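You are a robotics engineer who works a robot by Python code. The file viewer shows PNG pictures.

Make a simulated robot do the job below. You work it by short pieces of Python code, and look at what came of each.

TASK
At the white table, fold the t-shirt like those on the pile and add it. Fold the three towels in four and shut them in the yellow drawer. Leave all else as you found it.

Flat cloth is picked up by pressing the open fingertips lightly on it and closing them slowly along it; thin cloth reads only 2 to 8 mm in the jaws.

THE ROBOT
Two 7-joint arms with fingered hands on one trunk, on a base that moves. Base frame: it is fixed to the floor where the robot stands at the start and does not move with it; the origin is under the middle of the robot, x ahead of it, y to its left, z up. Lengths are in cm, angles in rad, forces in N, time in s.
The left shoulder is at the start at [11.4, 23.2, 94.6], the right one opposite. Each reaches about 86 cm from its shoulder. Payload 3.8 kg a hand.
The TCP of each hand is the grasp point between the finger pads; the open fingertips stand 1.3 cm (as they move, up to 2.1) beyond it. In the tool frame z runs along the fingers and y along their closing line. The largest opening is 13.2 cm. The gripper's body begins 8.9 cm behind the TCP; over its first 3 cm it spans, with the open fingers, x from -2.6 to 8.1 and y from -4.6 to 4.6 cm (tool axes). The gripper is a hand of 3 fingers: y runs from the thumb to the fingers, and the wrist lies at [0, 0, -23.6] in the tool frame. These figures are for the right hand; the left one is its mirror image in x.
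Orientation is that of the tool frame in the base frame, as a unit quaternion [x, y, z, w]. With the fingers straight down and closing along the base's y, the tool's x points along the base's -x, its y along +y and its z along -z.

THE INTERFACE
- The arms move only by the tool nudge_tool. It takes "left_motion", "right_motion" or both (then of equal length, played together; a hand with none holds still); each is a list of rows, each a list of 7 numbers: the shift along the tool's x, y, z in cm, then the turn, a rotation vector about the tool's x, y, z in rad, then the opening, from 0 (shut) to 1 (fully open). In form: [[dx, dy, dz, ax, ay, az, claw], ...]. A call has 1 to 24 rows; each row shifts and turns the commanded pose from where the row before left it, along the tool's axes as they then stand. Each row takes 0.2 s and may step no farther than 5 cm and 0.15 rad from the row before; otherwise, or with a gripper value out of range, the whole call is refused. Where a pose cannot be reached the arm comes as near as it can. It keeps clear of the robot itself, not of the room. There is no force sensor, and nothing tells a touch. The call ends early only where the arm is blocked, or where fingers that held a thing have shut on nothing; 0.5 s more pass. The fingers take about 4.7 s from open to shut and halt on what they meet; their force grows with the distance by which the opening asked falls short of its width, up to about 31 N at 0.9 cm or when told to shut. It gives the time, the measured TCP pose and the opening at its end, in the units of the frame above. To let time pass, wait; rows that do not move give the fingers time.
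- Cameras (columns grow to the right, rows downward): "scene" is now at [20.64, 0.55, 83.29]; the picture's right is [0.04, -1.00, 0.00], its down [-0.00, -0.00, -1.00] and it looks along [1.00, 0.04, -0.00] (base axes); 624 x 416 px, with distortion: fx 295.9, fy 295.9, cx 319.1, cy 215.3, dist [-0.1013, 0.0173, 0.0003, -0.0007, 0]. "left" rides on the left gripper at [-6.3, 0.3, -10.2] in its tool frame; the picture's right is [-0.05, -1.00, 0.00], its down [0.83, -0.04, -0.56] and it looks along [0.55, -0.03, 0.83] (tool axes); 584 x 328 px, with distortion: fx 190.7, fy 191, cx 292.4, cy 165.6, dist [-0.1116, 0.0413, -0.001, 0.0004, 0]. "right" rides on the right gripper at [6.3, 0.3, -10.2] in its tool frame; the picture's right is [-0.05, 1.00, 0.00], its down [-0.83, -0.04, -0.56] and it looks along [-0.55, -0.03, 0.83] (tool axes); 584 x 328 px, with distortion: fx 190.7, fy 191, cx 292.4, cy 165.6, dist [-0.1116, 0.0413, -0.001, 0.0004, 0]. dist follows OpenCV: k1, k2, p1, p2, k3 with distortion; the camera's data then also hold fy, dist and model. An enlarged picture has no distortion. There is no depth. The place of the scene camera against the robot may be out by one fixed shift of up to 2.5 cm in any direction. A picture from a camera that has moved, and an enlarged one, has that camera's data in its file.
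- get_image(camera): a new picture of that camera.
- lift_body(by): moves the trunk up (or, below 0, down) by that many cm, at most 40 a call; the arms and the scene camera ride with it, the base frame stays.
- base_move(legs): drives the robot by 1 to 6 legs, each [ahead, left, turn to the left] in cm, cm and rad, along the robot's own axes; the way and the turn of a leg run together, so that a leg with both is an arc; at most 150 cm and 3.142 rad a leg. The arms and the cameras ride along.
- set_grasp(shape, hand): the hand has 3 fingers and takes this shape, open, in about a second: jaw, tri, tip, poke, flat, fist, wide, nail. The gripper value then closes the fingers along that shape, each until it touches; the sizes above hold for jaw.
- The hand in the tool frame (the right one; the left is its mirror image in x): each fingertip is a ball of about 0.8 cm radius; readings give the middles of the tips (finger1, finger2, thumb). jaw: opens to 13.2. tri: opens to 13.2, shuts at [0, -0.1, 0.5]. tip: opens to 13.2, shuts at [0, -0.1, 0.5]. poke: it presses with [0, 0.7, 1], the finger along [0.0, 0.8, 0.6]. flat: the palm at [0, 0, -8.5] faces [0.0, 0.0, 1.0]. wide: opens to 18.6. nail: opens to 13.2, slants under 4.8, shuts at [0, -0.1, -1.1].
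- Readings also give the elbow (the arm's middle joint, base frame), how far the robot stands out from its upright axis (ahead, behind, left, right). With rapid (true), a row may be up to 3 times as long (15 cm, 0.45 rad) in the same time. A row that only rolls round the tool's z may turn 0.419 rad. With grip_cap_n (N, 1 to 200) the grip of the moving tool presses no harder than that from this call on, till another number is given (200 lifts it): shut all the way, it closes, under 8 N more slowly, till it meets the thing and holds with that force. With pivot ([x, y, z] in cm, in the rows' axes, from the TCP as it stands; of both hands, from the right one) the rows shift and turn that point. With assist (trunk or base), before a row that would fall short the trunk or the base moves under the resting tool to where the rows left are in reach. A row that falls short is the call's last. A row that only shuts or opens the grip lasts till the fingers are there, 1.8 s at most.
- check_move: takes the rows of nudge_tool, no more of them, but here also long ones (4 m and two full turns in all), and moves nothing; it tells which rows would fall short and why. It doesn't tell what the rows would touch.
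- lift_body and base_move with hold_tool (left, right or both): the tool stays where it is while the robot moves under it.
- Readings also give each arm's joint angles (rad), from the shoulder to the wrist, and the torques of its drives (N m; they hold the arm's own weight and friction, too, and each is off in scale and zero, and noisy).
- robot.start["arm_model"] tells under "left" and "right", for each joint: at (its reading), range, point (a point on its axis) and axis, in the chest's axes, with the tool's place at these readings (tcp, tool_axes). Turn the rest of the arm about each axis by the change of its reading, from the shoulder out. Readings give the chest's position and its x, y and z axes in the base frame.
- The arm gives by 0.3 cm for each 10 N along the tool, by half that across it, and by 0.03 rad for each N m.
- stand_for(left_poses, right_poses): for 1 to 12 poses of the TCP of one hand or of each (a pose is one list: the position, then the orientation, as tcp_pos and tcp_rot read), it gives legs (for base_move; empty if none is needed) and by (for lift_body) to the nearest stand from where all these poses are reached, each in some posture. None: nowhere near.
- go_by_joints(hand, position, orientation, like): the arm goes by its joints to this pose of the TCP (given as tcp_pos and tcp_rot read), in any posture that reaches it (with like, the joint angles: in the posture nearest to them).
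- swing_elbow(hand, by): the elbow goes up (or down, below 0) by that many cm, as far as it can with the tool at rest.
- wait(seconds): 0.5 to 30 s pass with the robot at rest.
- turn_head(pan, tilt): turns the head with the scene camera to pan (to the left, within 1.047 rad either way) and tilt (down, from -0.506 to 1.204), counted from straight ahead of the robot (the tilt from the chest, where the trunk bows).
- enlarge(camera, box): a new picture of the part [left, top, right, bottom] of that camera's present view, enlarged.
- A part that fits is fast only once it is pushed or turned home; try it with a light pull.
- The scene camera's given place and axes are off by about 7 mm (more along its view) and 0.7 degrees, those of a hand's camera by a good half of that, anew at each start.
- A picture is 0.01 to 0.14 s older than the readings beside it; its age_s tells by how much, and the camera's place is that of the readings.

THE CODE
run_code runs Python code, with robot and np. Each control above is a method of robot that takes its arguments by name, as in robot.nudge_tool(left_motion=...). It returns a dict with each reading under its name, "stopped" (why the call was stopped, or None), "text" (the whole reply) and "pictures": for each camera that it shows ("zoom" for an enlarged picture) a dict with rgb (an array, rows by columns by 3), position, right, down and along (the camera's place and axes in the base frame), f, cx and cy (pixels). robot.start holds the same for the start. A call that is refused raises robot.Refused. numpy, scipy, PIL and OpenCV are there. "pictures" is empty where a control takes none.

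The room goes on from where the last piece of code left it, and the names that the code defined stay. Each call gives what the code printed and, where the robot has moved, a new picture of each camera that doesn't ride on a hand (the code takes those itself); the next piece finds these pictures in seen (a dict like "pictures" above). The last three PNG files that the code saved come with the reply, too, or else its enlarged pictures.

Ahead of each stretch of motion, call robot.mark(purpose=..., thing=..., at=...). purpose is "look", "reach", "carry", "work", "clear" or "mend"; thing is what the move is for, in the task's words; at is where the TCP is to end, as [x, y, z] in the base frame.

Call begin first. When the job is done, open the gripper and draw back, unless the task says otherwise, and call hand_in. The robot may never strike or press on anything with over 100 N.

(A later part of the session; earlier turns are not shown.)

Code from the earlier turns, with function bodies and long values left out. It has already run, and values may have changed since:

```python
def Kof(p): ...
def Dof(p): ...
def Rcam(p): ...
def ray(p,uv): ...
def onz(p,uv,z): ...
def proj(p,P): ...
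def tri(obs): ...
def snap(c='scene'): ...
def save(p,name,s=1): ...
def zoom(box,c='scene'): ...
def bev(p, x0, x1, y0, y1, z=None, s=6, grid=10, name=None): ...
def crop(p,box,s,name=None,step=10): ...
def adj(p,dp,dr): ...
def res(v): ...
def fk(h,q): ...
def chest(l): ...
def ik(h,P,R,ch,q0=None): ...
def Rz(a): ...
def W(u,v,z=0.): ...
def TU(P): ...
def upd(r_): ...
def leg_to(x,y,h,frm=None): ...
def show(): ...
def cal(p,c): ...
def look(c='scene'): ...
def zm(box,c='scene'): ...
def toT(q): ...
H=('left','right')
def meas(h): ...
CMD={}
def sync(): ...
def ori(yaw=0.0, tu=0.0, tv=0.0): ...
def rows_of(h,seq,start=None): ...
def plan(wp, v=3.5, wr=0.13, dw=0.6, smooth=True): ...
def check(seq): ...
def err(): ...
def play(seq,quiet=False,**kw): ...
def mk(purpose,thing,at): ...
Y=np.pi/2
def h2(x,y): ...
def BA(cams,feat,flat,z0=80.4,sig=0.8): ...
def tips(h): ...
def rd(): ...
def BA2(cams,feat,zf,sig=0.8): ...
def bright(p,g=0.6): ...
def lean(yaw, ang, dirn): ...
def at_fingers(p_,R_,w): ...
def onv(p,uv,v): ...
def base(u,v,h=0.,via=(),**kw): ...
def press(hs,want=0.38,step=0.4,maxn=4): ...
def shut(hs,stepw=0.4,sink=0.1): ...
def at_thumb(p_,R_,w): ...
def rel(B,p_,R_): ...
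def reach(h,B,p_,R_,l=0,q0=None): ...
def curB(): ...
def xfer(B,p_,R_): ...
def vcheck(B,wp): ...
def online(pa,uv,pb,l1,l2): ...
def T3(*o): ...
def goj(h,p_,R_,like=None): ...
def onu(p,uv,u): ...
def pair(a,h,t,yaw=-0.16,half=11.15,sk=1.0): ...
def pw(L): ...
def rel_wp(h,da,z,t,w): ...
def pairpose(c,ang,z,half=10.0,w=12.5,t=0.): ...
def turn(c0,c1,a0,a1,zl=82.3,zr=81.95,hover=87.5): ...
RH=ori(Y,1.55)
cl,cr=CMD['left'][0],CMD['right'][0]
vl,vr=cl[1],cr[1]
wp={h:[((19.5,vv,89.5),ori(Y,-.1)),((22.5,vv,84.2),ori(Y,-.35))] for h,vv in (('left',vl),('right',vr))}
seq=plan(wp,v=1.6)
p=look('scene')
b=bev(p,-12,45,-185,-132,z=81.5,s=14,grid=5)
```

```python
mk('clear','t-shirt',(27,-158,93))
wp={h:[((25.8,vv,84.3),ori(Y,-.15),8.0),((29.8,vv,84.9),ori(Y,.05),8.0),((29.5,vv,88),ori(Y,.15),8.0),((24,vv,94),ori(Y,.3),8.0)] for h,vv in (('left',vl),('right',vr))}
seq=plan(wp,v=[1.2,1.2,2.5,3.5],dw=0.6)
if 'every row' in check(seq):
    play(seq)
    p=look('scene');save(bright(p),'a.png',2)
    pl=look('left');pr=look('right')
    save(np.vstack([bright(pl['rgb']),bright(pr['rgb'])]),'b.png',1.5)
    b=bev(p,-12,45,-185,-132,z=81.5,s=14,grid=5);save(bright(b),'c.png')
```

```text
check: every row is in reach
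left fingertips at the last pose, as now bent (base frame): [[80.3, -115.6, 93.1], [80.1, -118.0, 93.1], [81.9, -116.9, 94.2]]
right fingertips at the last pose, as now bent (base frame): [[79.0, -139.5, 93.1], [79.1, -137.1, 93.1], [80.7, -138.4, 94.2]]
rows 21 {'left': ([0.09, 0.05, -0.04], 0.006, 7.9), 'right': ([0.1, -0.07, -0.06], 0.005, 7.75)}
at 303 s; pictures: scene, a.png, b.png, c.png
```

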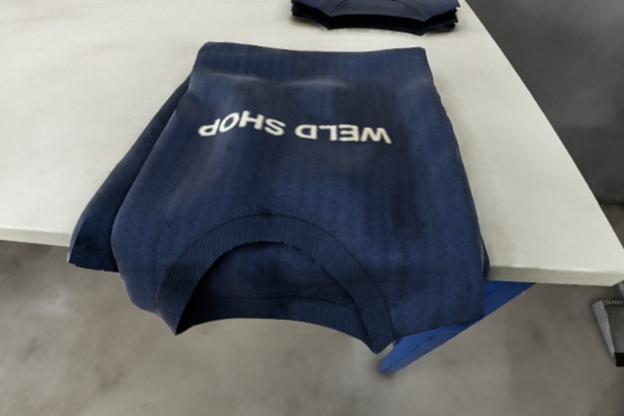

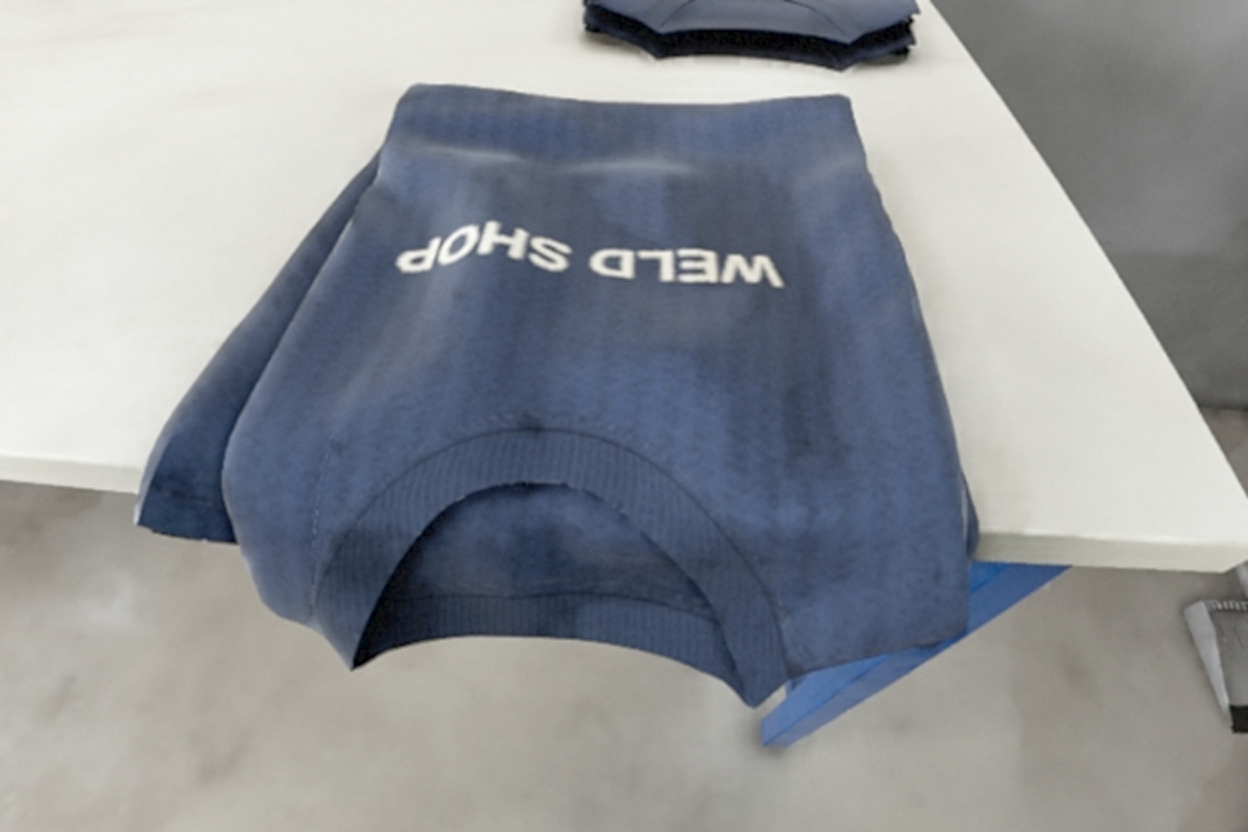

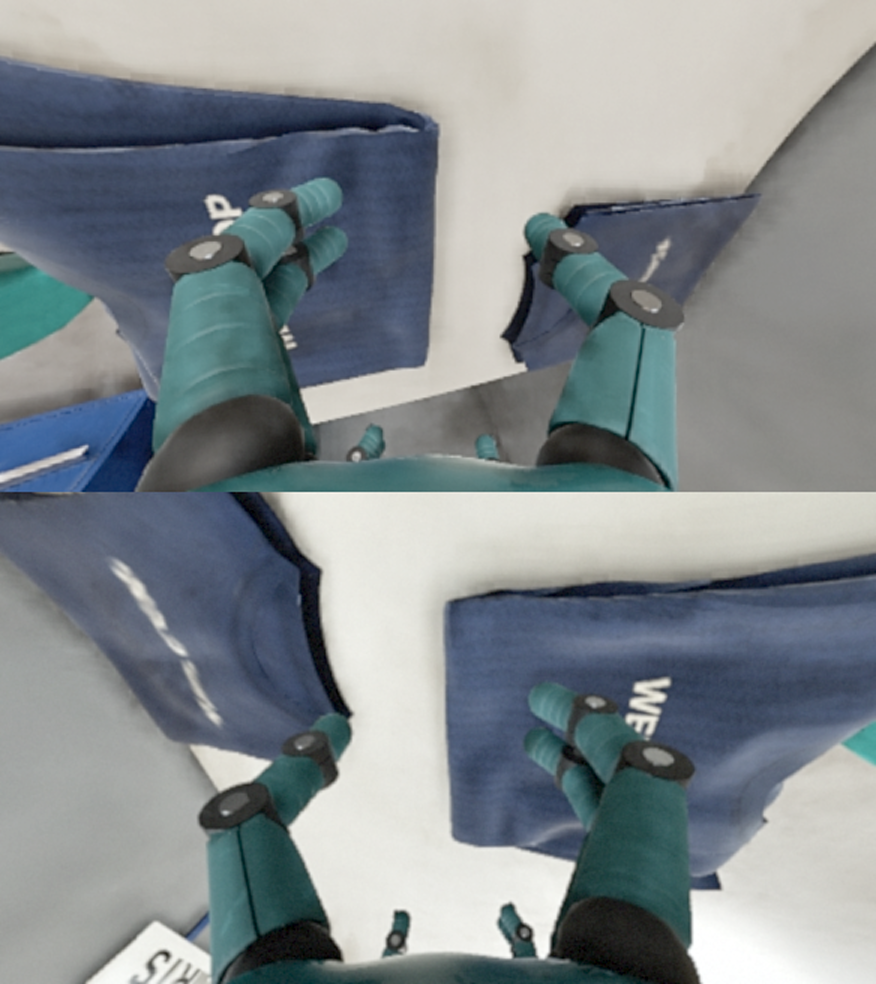

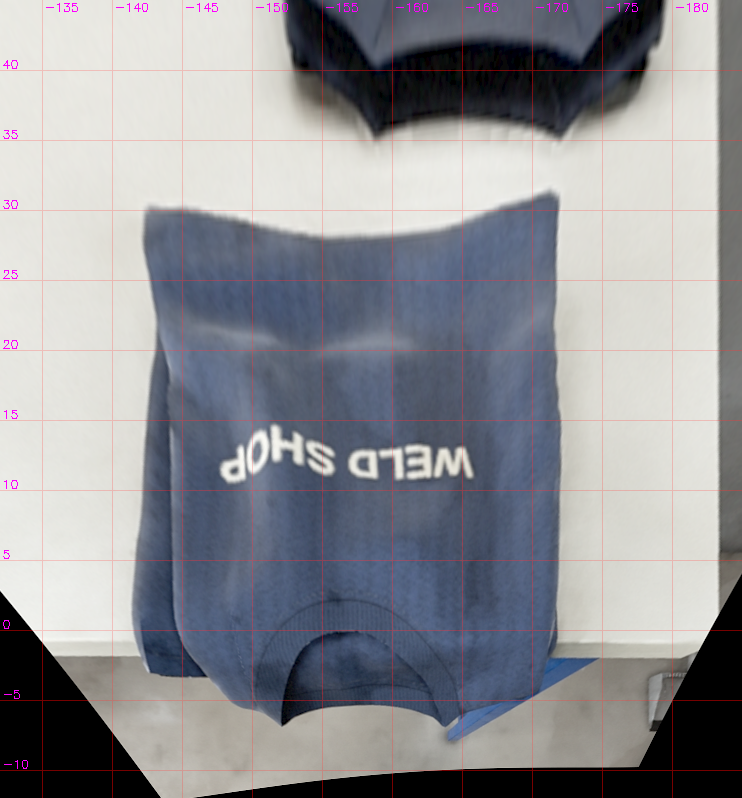

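```python
pA,plA,prA=p,pl,pr
mk('reach','t-shirt',(-13,-157.5,79))
base(-56.5,-158,0.)
upd(robot.turn_head(pan=0.0,tilt=0.72))
show()
wp={h:[((-11,vv,88),ori(Y,1.0),9.0),((-13.5,vv,79.5),RH,10.0)] for h,vv in (('left',-147.5),('right',-168.0))}
seq=plan(wp,v=3.5)
if 'every row' in check(seq):
    play(seq)
    p=look('scene');save(bright(p),'a.png',2)
    pl=look('left');pr=look('right')
    save(np.vstack([bright(pl['rgb']),bright(pr['rgb'])]),'b.png',2)
```

```text
base [ -56.93 -157.98] 0.002
left T [  -3.48 -142.04   94.02] rot [-0.68, 0.718, -0.106, 0.103] w 7.9 q [1.347, 0.901, -1.115, 1.721, 1.206, -1.463, -2.047]
right T [  -3.35 -163.53   94.02] rot [-0.68, 0.718, -0.11, 0.102] w 7.75 q [1.665, 0.696, -1.482, 1.587, 1.361, -1.281, -1.857]
base [-0.12, -123.78, -0.058] [ -56.95 -157.98    0.  ] trunk [-48.2, 0.0] clock 306.8
check: every row is in reach
left fingertips at the last pose, as now bent (base frame): [[44.3, -114.7, 74.8], [44.2, -117.1, 74.7], [44.3, -115.9, 84.4]]
right fingertips at the last pose, as now bent (base frame): [[42.9, -137.7, 74.8], [43.1, -135.3, 74.8], [43.1, -136.5, 84.5]]
rows 10 {'left': ([-0.05, 0.01, -0.0], 0.004, 9.95), 'right': ([-0.06, -0.07, 0.06], 0.002, 9.96)}
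at 310 s; pictures: scene, a.png, b.png
```

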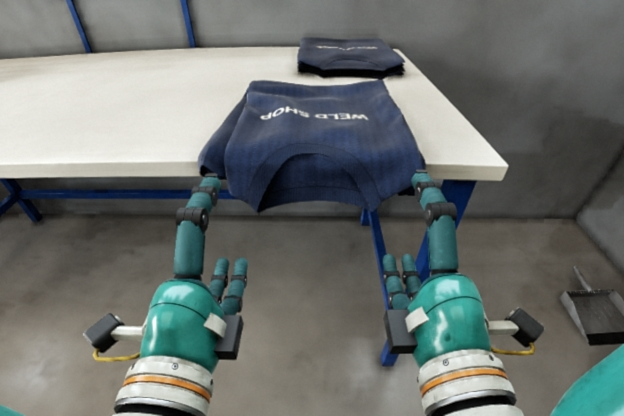

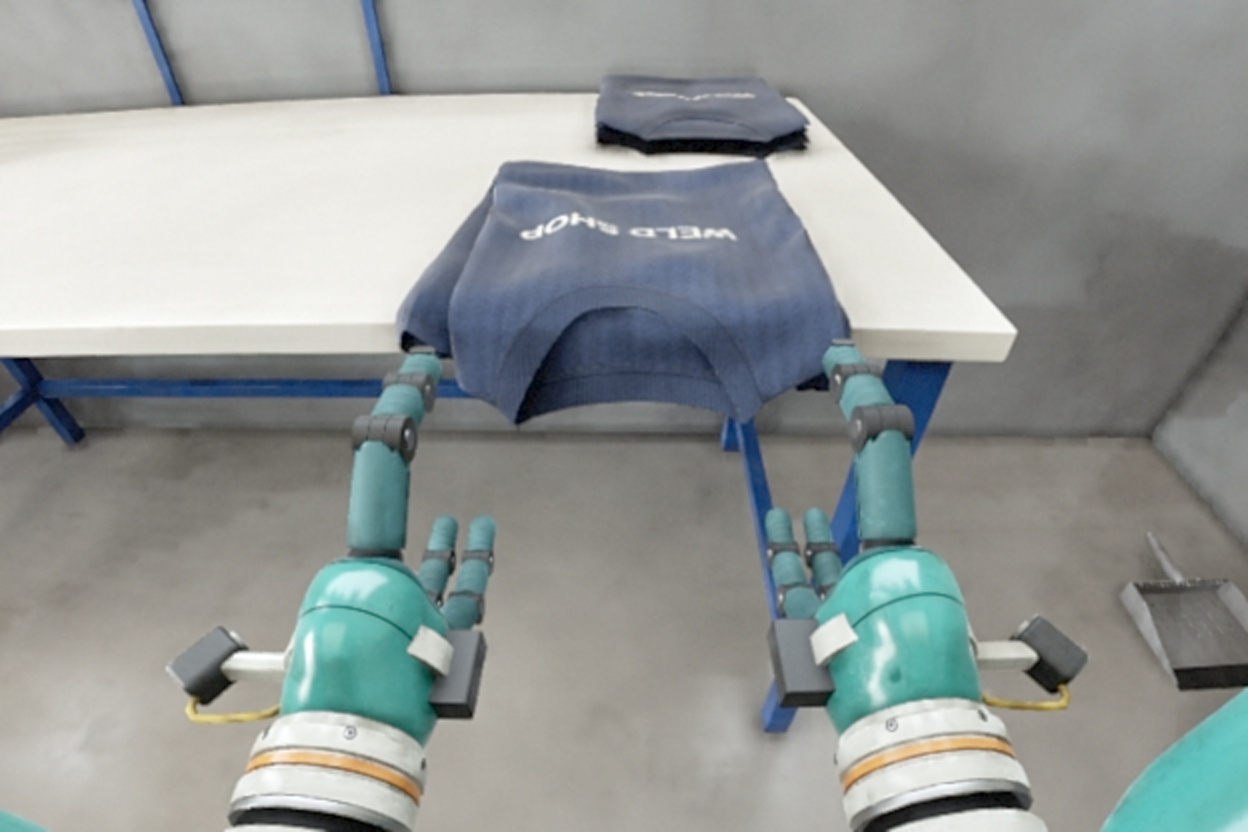

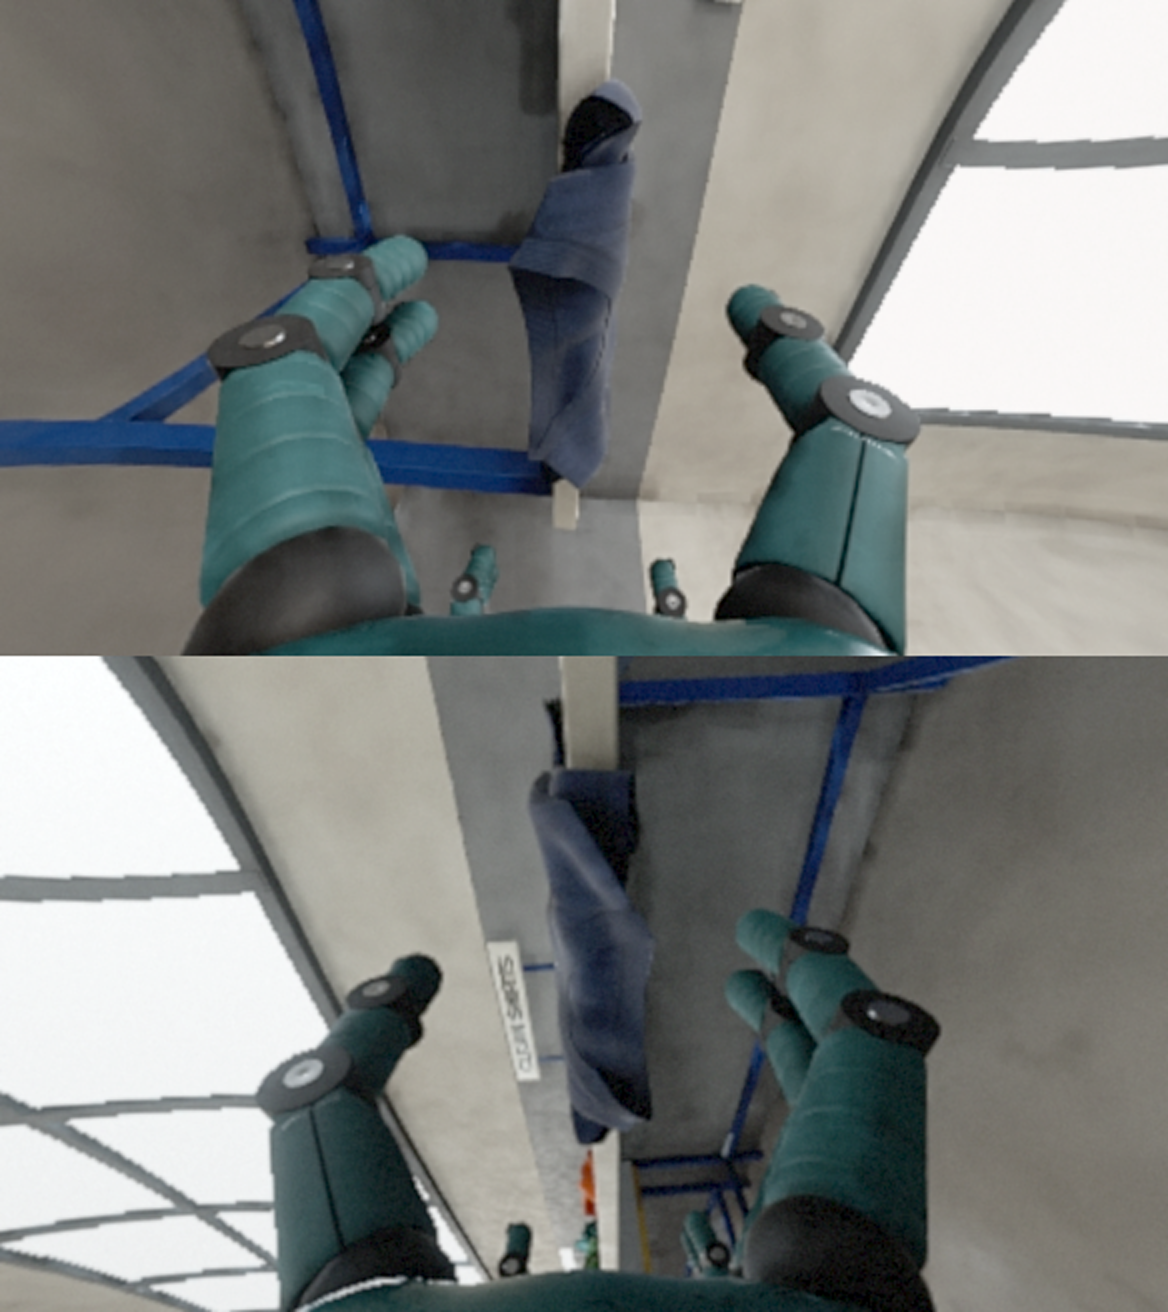

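```python
zl=zm([220,20,380,180],'left');zr=zm([210,30,370,190],'right');zs=zm([180,130,450,230],'scene')
save(bright(zl,.5),'a.png');save(bright(zr,.5),'b.png');save(bright(zs,.5),'c.png')
print(zl['rgb'].shape,zr['rgb'].shape,zs['rgb'].shape)
```

```text
(327, 584, 3) (327, 584, 3) (414, 624, 3)
at 310 s; pictures: a.png, b.png, c.png
```

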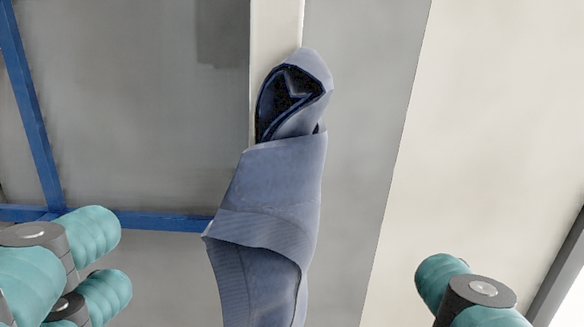

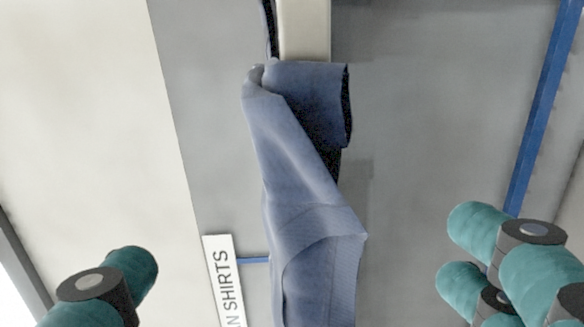

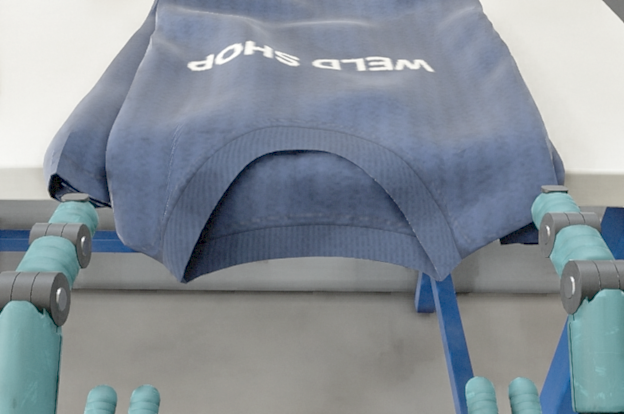

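```python
f=lambda *o: (lambda r_:(r_[0].round(1).tolist(),np.round(r_[1],2).tolist()))(tri([(a,np.array(b,float)) for a,b in o]))
print('collar tip L',f((zs,(183,283)),(zl,(201,236))))
print('collar tip R',f((zs,(437,281)),(zr,(367,236))))
print('shoulder L',f((zs,(122,242)),(zl,(243,151))))
print('hem L top',f((zs,(54,174)),(zl,(333,88))))
print('hem R low',f((zs,(502,244)),(zr,(351,143))))
print('shoulder R',f((zs,(545,212)),(zr,(282,97))))
# hem lower edge, left hand view
for uu in(-1,-2,-3): print(uu,onu(zl,[(256,140),(256,105),(270,68),(290,62)],uu).round(1).tolist(),onu(zr,[(348,64),(352,140)],uu).round(1).tolist())
zp=zm([280,20,420,90],'scene');save(bright(zp,.5),'a.png',2)
save(bright(plA,.55),'b.png',2);save(bright(prA,.55),'c.png',2)
```

```text
collar tip L ([-6.1, -149.5, 75.6], [0.09, 0.09])
collar tip R ([-6.0, -164.7, 75.8], [0.08, 0.08])
shoulder L ([-4.4, -145.7, 77.5], [0.28, 0.28])
hem L top ([-4.0, -142.6, 81.7], [0.16, 0.16])
hem R low ([-3.2, -169.1, 76.4], [0.05, 0.05])
shoulder R ([-3.9, -171.3, 79.7], [0.55, 0.55])
-1 [[-1.0, -145.5, 78.1], [-1.0, -143.7, 78.0], [-1.0, -142.0, 78.7], [-1.0, -141.6, 79.8]] [[-1.0, -172.7, 76.4], [-1.0, -168.7, 76.1]]
-2 [[-2.0, -145.3, 78.1], [-2.0, -143.6, 78.1], [-2.0, -141.9, 78.8], [-2.0, -141.6, 79.8]] [[-2.0, -172.8, 76.5], [-2.0, -169.0, 76.2]]
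-3 [[-3.0, -145.1, 78.2], [-3.0, -143.5, 78.2], [-3.0, -141.9, 78.8], [-3.0, -141.6, 79.7]] [[-3.0, -172.9, 76.7], [-3.0, -169.2, 76.4]]
at 310 s; pictures: a.png, b.png, c.png
```

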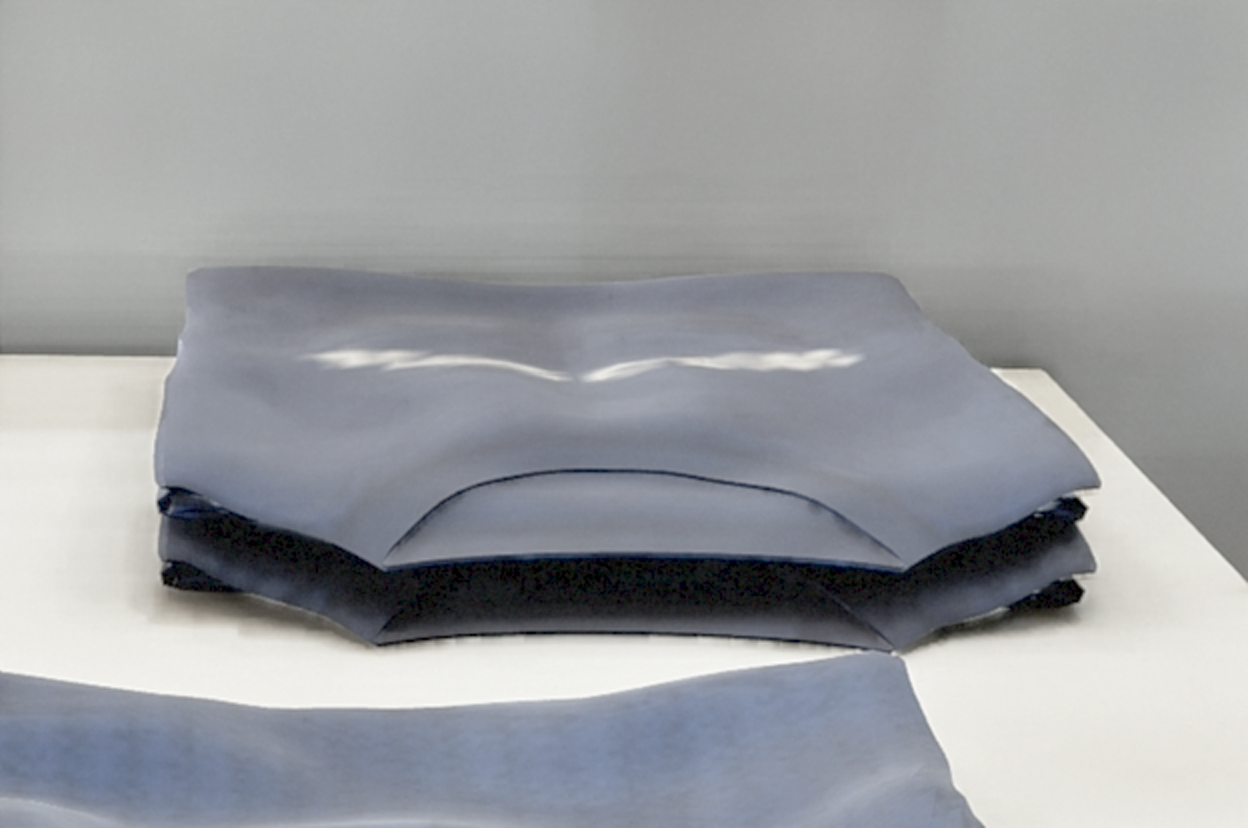

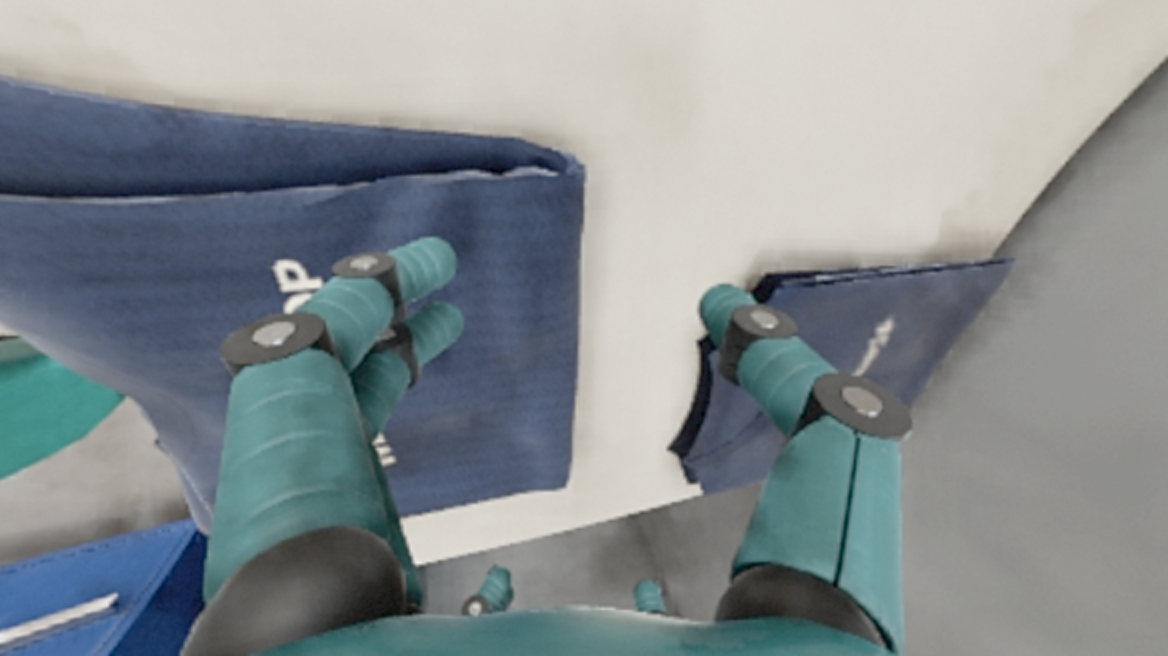

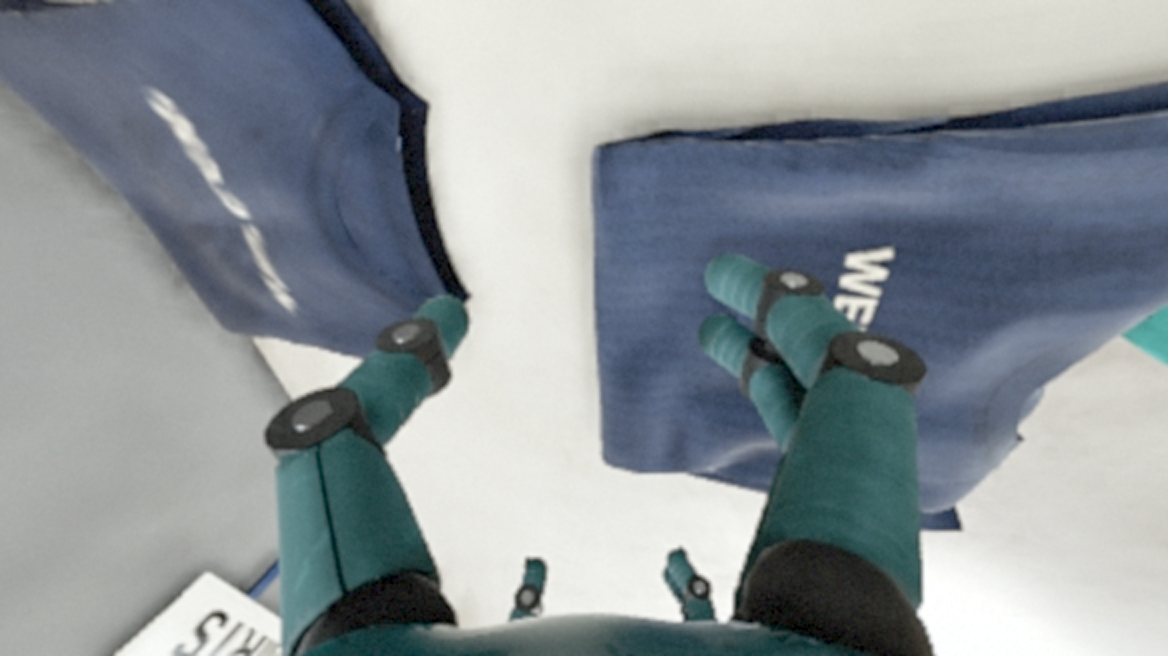

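```python
g=lambda *o: f(*[(a,np.array(b)/2) for a,b in o])
print('far L',g((zp,(188,270)),(plA,(1012,260)),(prA,(225,328))))
print('collar tip R top',g((zp,(905,572)),(prA,(400,100)),(plA,(682,457))))
print('collar tip R bot',g((zp,(893,650)),(prA,(428,104)),(plA,(669,448))))
print('near L top',g((zp,(160,485)),(plA,(778,287))))
print(onz(zp,[h2(188,270),h2(895,275),h2(160,485),h2(1100,485),h2(385,570),h2(905,572)],84.3).round(1))
print(onz(zp,[h2(163,585),h2(1082,598),h2(1045,370)],80.1).round(1))
```

```text
far L ([74.8, -152.2, 83.0], [0.32, 0.46, 0.43])
collar tip R top ([40.3, -173.8, 81.6], [0.16, 0.44, 0.36])
collar tip R bot ([39.3, -173.6, 80.0], [0.23, 0.34, 0.51])
near L top ([44.0, -152.6, 82.9], [0.19, 0.19])
[[  67.  -152.2   84.3]
 [  67.7 -177.5   84.3]
 [  37.5 -152.8   84.3]
 [  38.6 -178.2   84.3]
 [  29.7 -158.7   84.3]
 [  30.1 -171.5   84.3]]
[[  43.9 -152.4   80.1]
 [  43.7 -179.7   80.1]
 [  74.3 -185.2   80.1]]
at 310 s; pictures: none, as the robot has not moved
```

```python
sync()
mk('reach','t-shirt',(-2.2,-157.7,80.4))
wp={h:[((-8,vv,79.3),RH,10.0),((-2.3,vv,79.2),RH,9.5),((-2.45,vv,79.6),RH,3.5),((-2.15,vv,80.4),RH,0.0)] for h,vv in (('left',-147.5),('right',-168.0))}
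seq=plan(wp,v=[2.5,1.6,1,1],dw=0.55)
if 'every row' in check(seq):
    play(seq)
    play({h:[(CMD[h][0],CMD[h][1],0.)] for h in H})
    rd()
    p=look('scene');save(bright(p),'a.png',2)
    zl=zm([200,60,400,260],'left');zr=zm([200,60,400,260],'right')
    save(np.vstack([bright(zl,.5),bright(zr,.5)]),'b.png',1.6)
```

```text
check: every row is in reach
left fingertips at the last pose, as now bent (base frame): [[55.8, -115.4, 74.7], [55.6, -117.8, 74.7], [55.8, -116.7, 86.3]]
right fingertips at the last pose, as now bent (base frame): [[54.3, -138.3, 74.6], [54.5, -135.9, 74.6], [54.5, -137.0, 86.3]]
rows 24 {'left': ([-0.02, -0.02, 0.04], 0.007, 1.26), 'right': ([-0.03, 0.03, 0.11], 0.004, 1.03)}
rows 1 {'left': ([-0.02, -0.01, 0.05], 0.007, 1.22), 'right': ([-0.03, 0.03, 0.1], 0.004, 0.94)}
  left dz 0.05 w 1.22 tips [ 1.02  0.3   0.92  0.29 -0.87  0.09] tq [13.02, 3.82, 5.05, 1.53, -0.83, -0.36, -0.07]
  right dz 0.1 w 0.94 tips [ 0.89  0.27  0.73  0.25 -0.53 -0.08] tq [13.2, 3.68, 3.7, 0.85, -0.2, -0.41, -0.01]
at 320 s; pictures: scene, a.png, b.png
```

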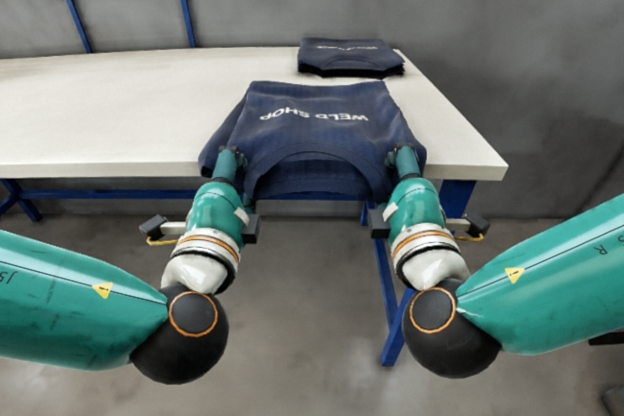

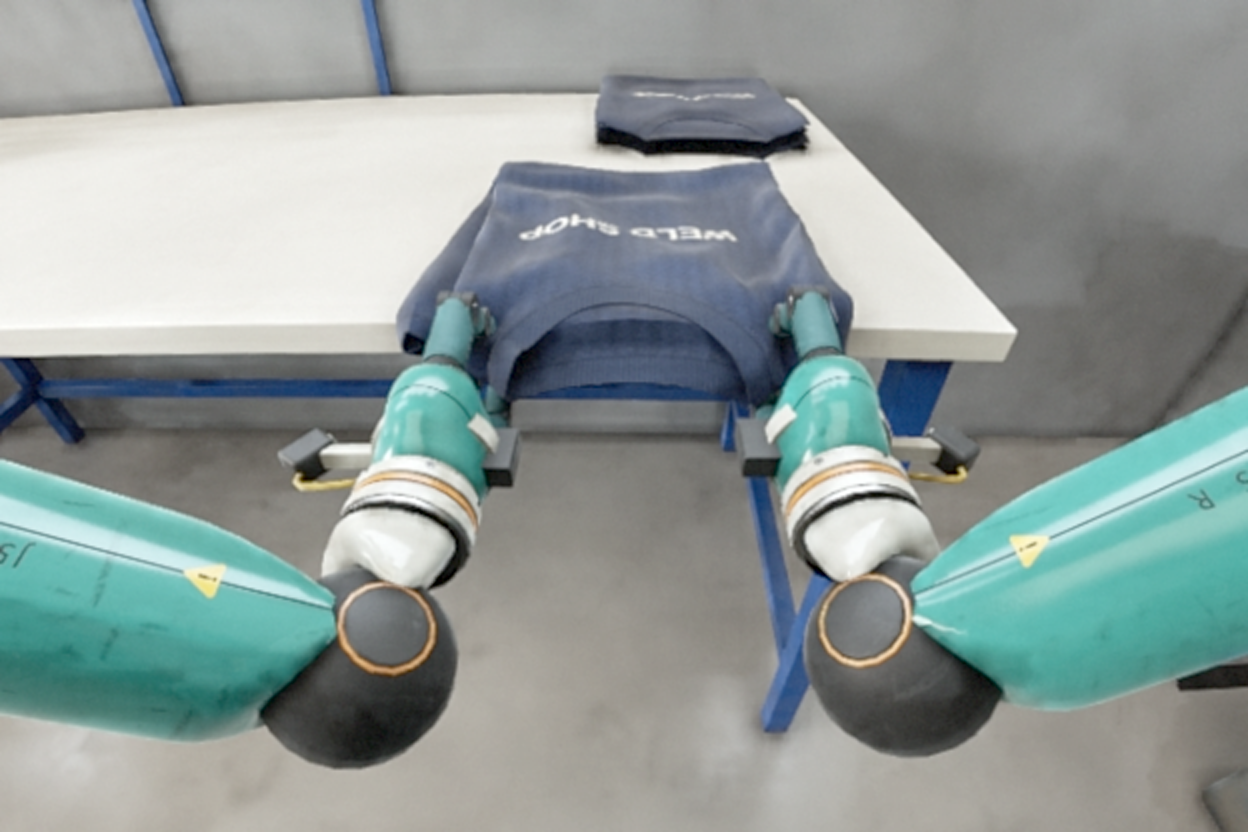

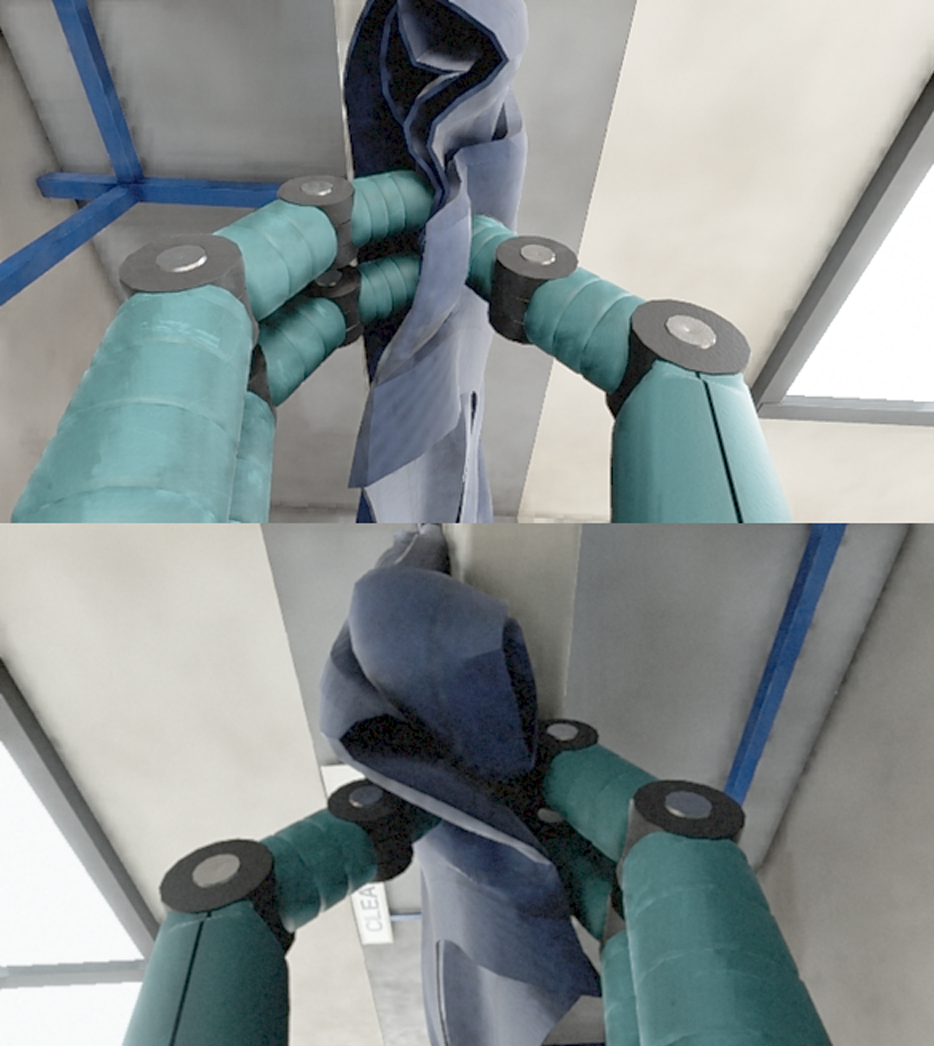

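```python
B=(-14.5,-166.3,0)
for (u,z,t) in [(72,119,1.35),(72,113,1.35),(60,102,1.2),(44,86.3,0.9),(37,88,0.6)]:
    print(u,z,t,reach('left',B,(u,-156,z),ori(Y,t)),reach('right',B,(u,-176.5,z),ori(Y,t)))
t=vcheck(B,{h:[((61,vv,119),ori(Y,1.3)),((72,vv,116),ori(Y,1.35)),((60,vv,102),ori(Y,1.2)),((44,vv,86.3),ori(Y,.9)),((37,vv,88),ori(Y,.6))] for h,vv in(('left',-156),('right',-176.5))})
```

```text
72 119 1.35 l e=0.2 tcp=[86. 10.] wrist=[ 63.  10. 124.] q7=-2.3 r e=0.2 tcp=[ 86. -10.] wrist=[ 63. -10. 124.] q7=-2.3
72 113 1.35 l e=0.1 tcp=[86. 10.] wrist=[ 63.  10. 118.] q7=-2.1 r e=0.1 tcp=[ 86. -10.] wrist=[ 63. -10. 118.] q7=-2.1
60 102 1.2 l e=0.0 tcp=[74. 10.] wrist=[ 53.  10. 111.] q7=-1.6 r e=0.0 tcp=[ 74. -10.] wrist=[ 53. -10. 111.] q7=-1.4
44 86.3 0.9 l e=0.0 tcp=[58. 10.] wrist=[ 40.  10. 101.] q7=-1.6 r e=0.0 tcp=[ 58. -10.] wrist=[ 40. -10. 101.] q7=-1.3
37 88 0.6 l e=0.0 tcp=[52. 10.] wrist=[ 38.  10. 107.] q7=-1.7 r e=0.0 tcp=[ 52. -10.] wrist=[ 38. -10. 107.] q7=-1.5
check: every row is in reach
left fingertips at the last pose, as now bent (base frame): [[51.3, -115.3, 87.2], [51.2, -117.7, 87.3], [52.7, -116.6, 88.5]]
right fingertips at the last pose, as now bent (base frame): [[50.1, -138.1, 87.3], [50.3, -135.7, 87.3], [51.1, -136.9, 88.3]]
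at 320 s; pictures: scene
```

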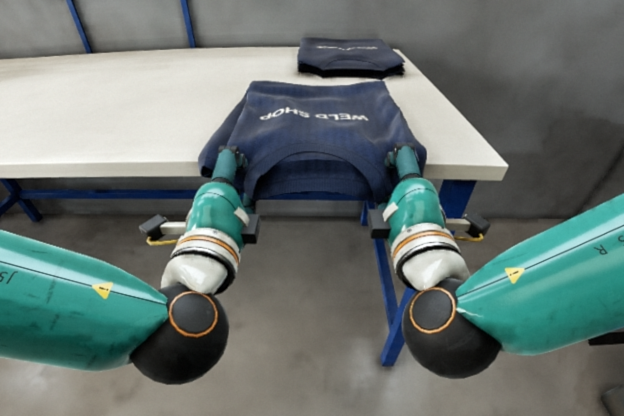

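```python
mk('carry','t-shirt',(61,-166,119))
wp={h:[((-0.5,vv,88),ori(Y,1.5)),((7,vv,103),ori(Y,1.35)),((16,vv,118.5),ori(Y,1.25))] for h,vv in (('left',-147.4),('right',-168.1))}
seq=plan(wp,v=[2,2.6,2.6])
if 'every row' in check(seq):
    play(seq)
    pl=look('left');pr=look('right');p=look('scene')
    save(np.vstack([bright(pl['rgb']),bright(pr['rgb'])]),'b.png',1.6);save(bright(p),'a.png',2)
```

```text
check: every row is in reach
left fingertips at the last pose, as now bent (base frame): [[73.4, -116.6, 117.5], [73.3, -119.0, 117.6], [73.7, -117.8, 119.3]]
right fingertips at the last pose, as now bent (base frame): [[72.0, -139.3, 117.6], [72.2, -136.9, 117.7], [72.2, -138.1, 119.0]]
rows 18 {'left': ([0.05, -0.15, -0.08], 0.005, 1.15), 'right': ([-0.04, 0.07, -0.04], 0.007, 0.9)}
at 326 s; pictures: scene, b.png, a.png
```

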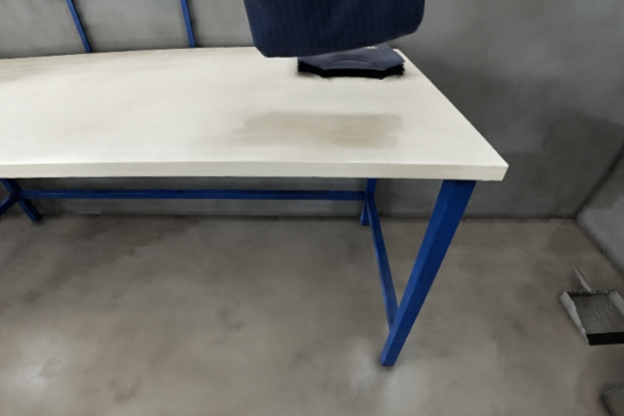

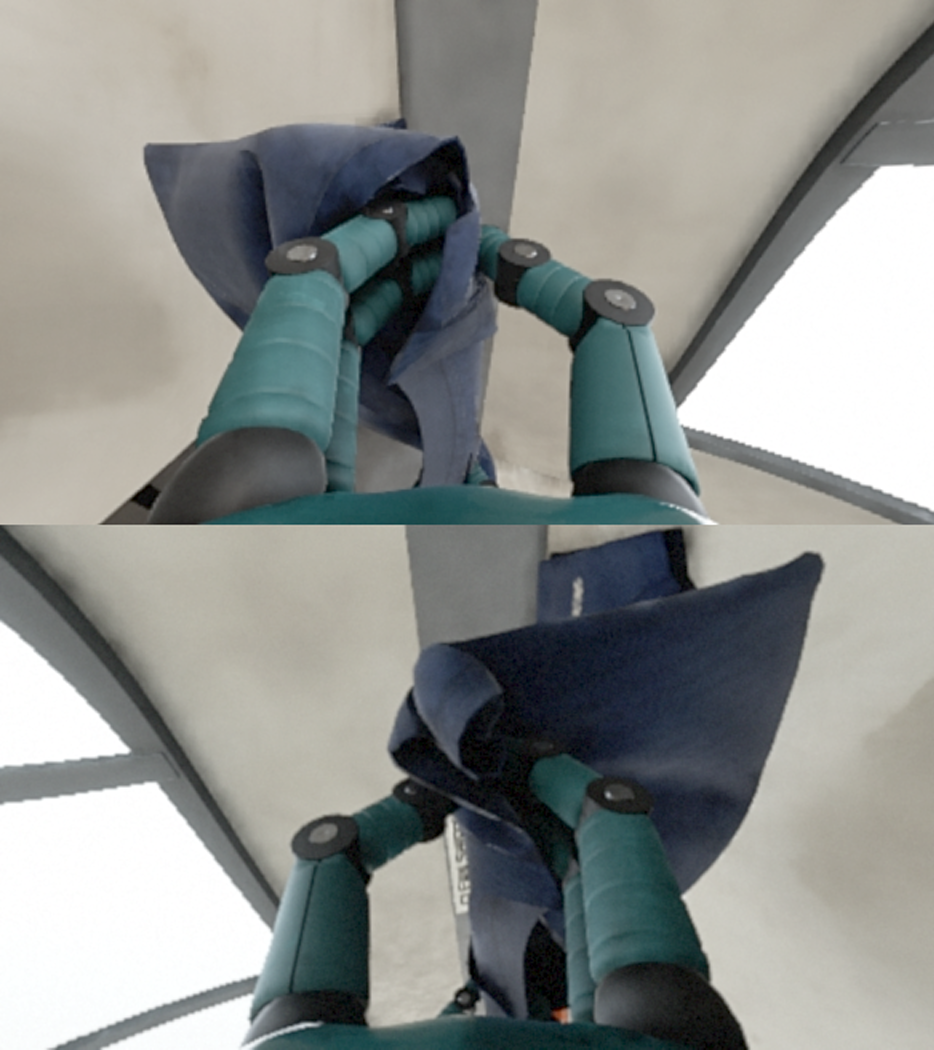

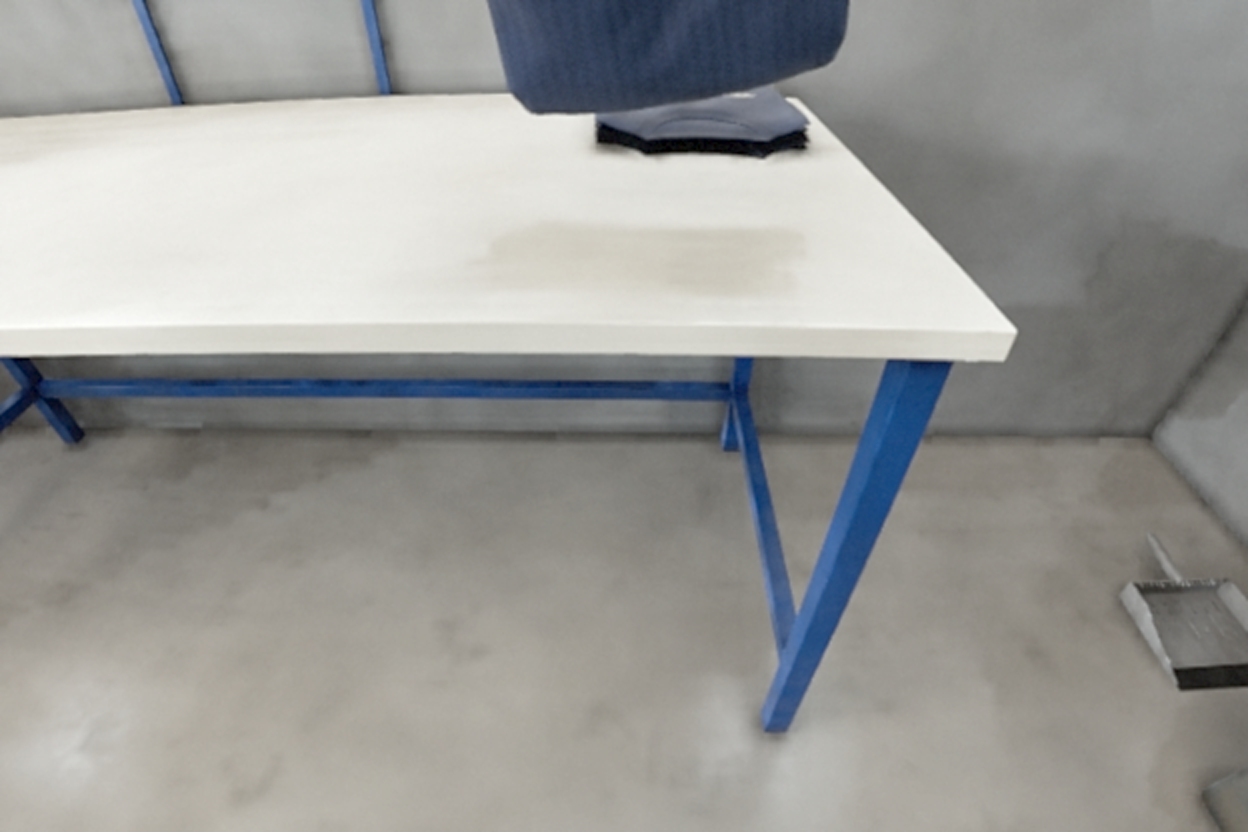

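```python
print('botL',f((p,np.array((525,110))/2),(pl,np.array((146,146))/1.6)))
print('botR',f((p,np.array((842,52))/2),(pr,np.array((820,31))/1.6)))
print('leg foot',onz(p,[h2(765,730),h2(786,733)],0).round(1))
# feet as seen earlier by the left camera
Rl=ori(Y,.15);Rn=meas('left')[1];tn=meas('left')[0]
q=dict(pl);M=Rl@Rn.T
q['position']=np.array([-13.5,-147.5,97])+M@(np.array(pl['position'])-tn)
for k in('right','down','along'): q[k]=M@np.array(pl[k])
print('toes (base at -56.4,-163.9)',onz(q,np.array([(298,88),(301,115),(310,152),(311,177)])/1.5,2).round(1))
```

```text
botL ([21.5, -147.4, 89.0], [0.09, 0.09])
botR ([20.6, -175.0, 94.4], [0.1, 0.1])
leg foot [[   3.1 -180.     0. ]
 [   2.5 -183.5    0. ]]
toes (base at -56.4,-163.9) [[ -44.  -149.3    2. ]
 [ -44.5 -157.3    2. ]
 [ -43.7 -169.6    2. ]
 [ -44.9 -178.8    2. ]]
at 326 s; pictures: none, as the robot has not moved
```

```python
mk('look','t-shirt',tuple(CMD['right'][0]))
upd(robot.turn_head(pan=0.0,tilt=0.45))
p=look('scene');zs=zm([215,20,455,200],'scene');save(bright(zs,.5),'a.png',2)
print(p['position'])
zl=zm([60,40,360,260],'left');zr=zm([230,0,560,260],'right')
save(np.vstack([bright(zl,.5),bright(zr,.5)]),'b.png',1.8)
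```

```text
[ -34.74 -157.43  104.63]
at 327 s; pictures: scene, a.png, b.png
```

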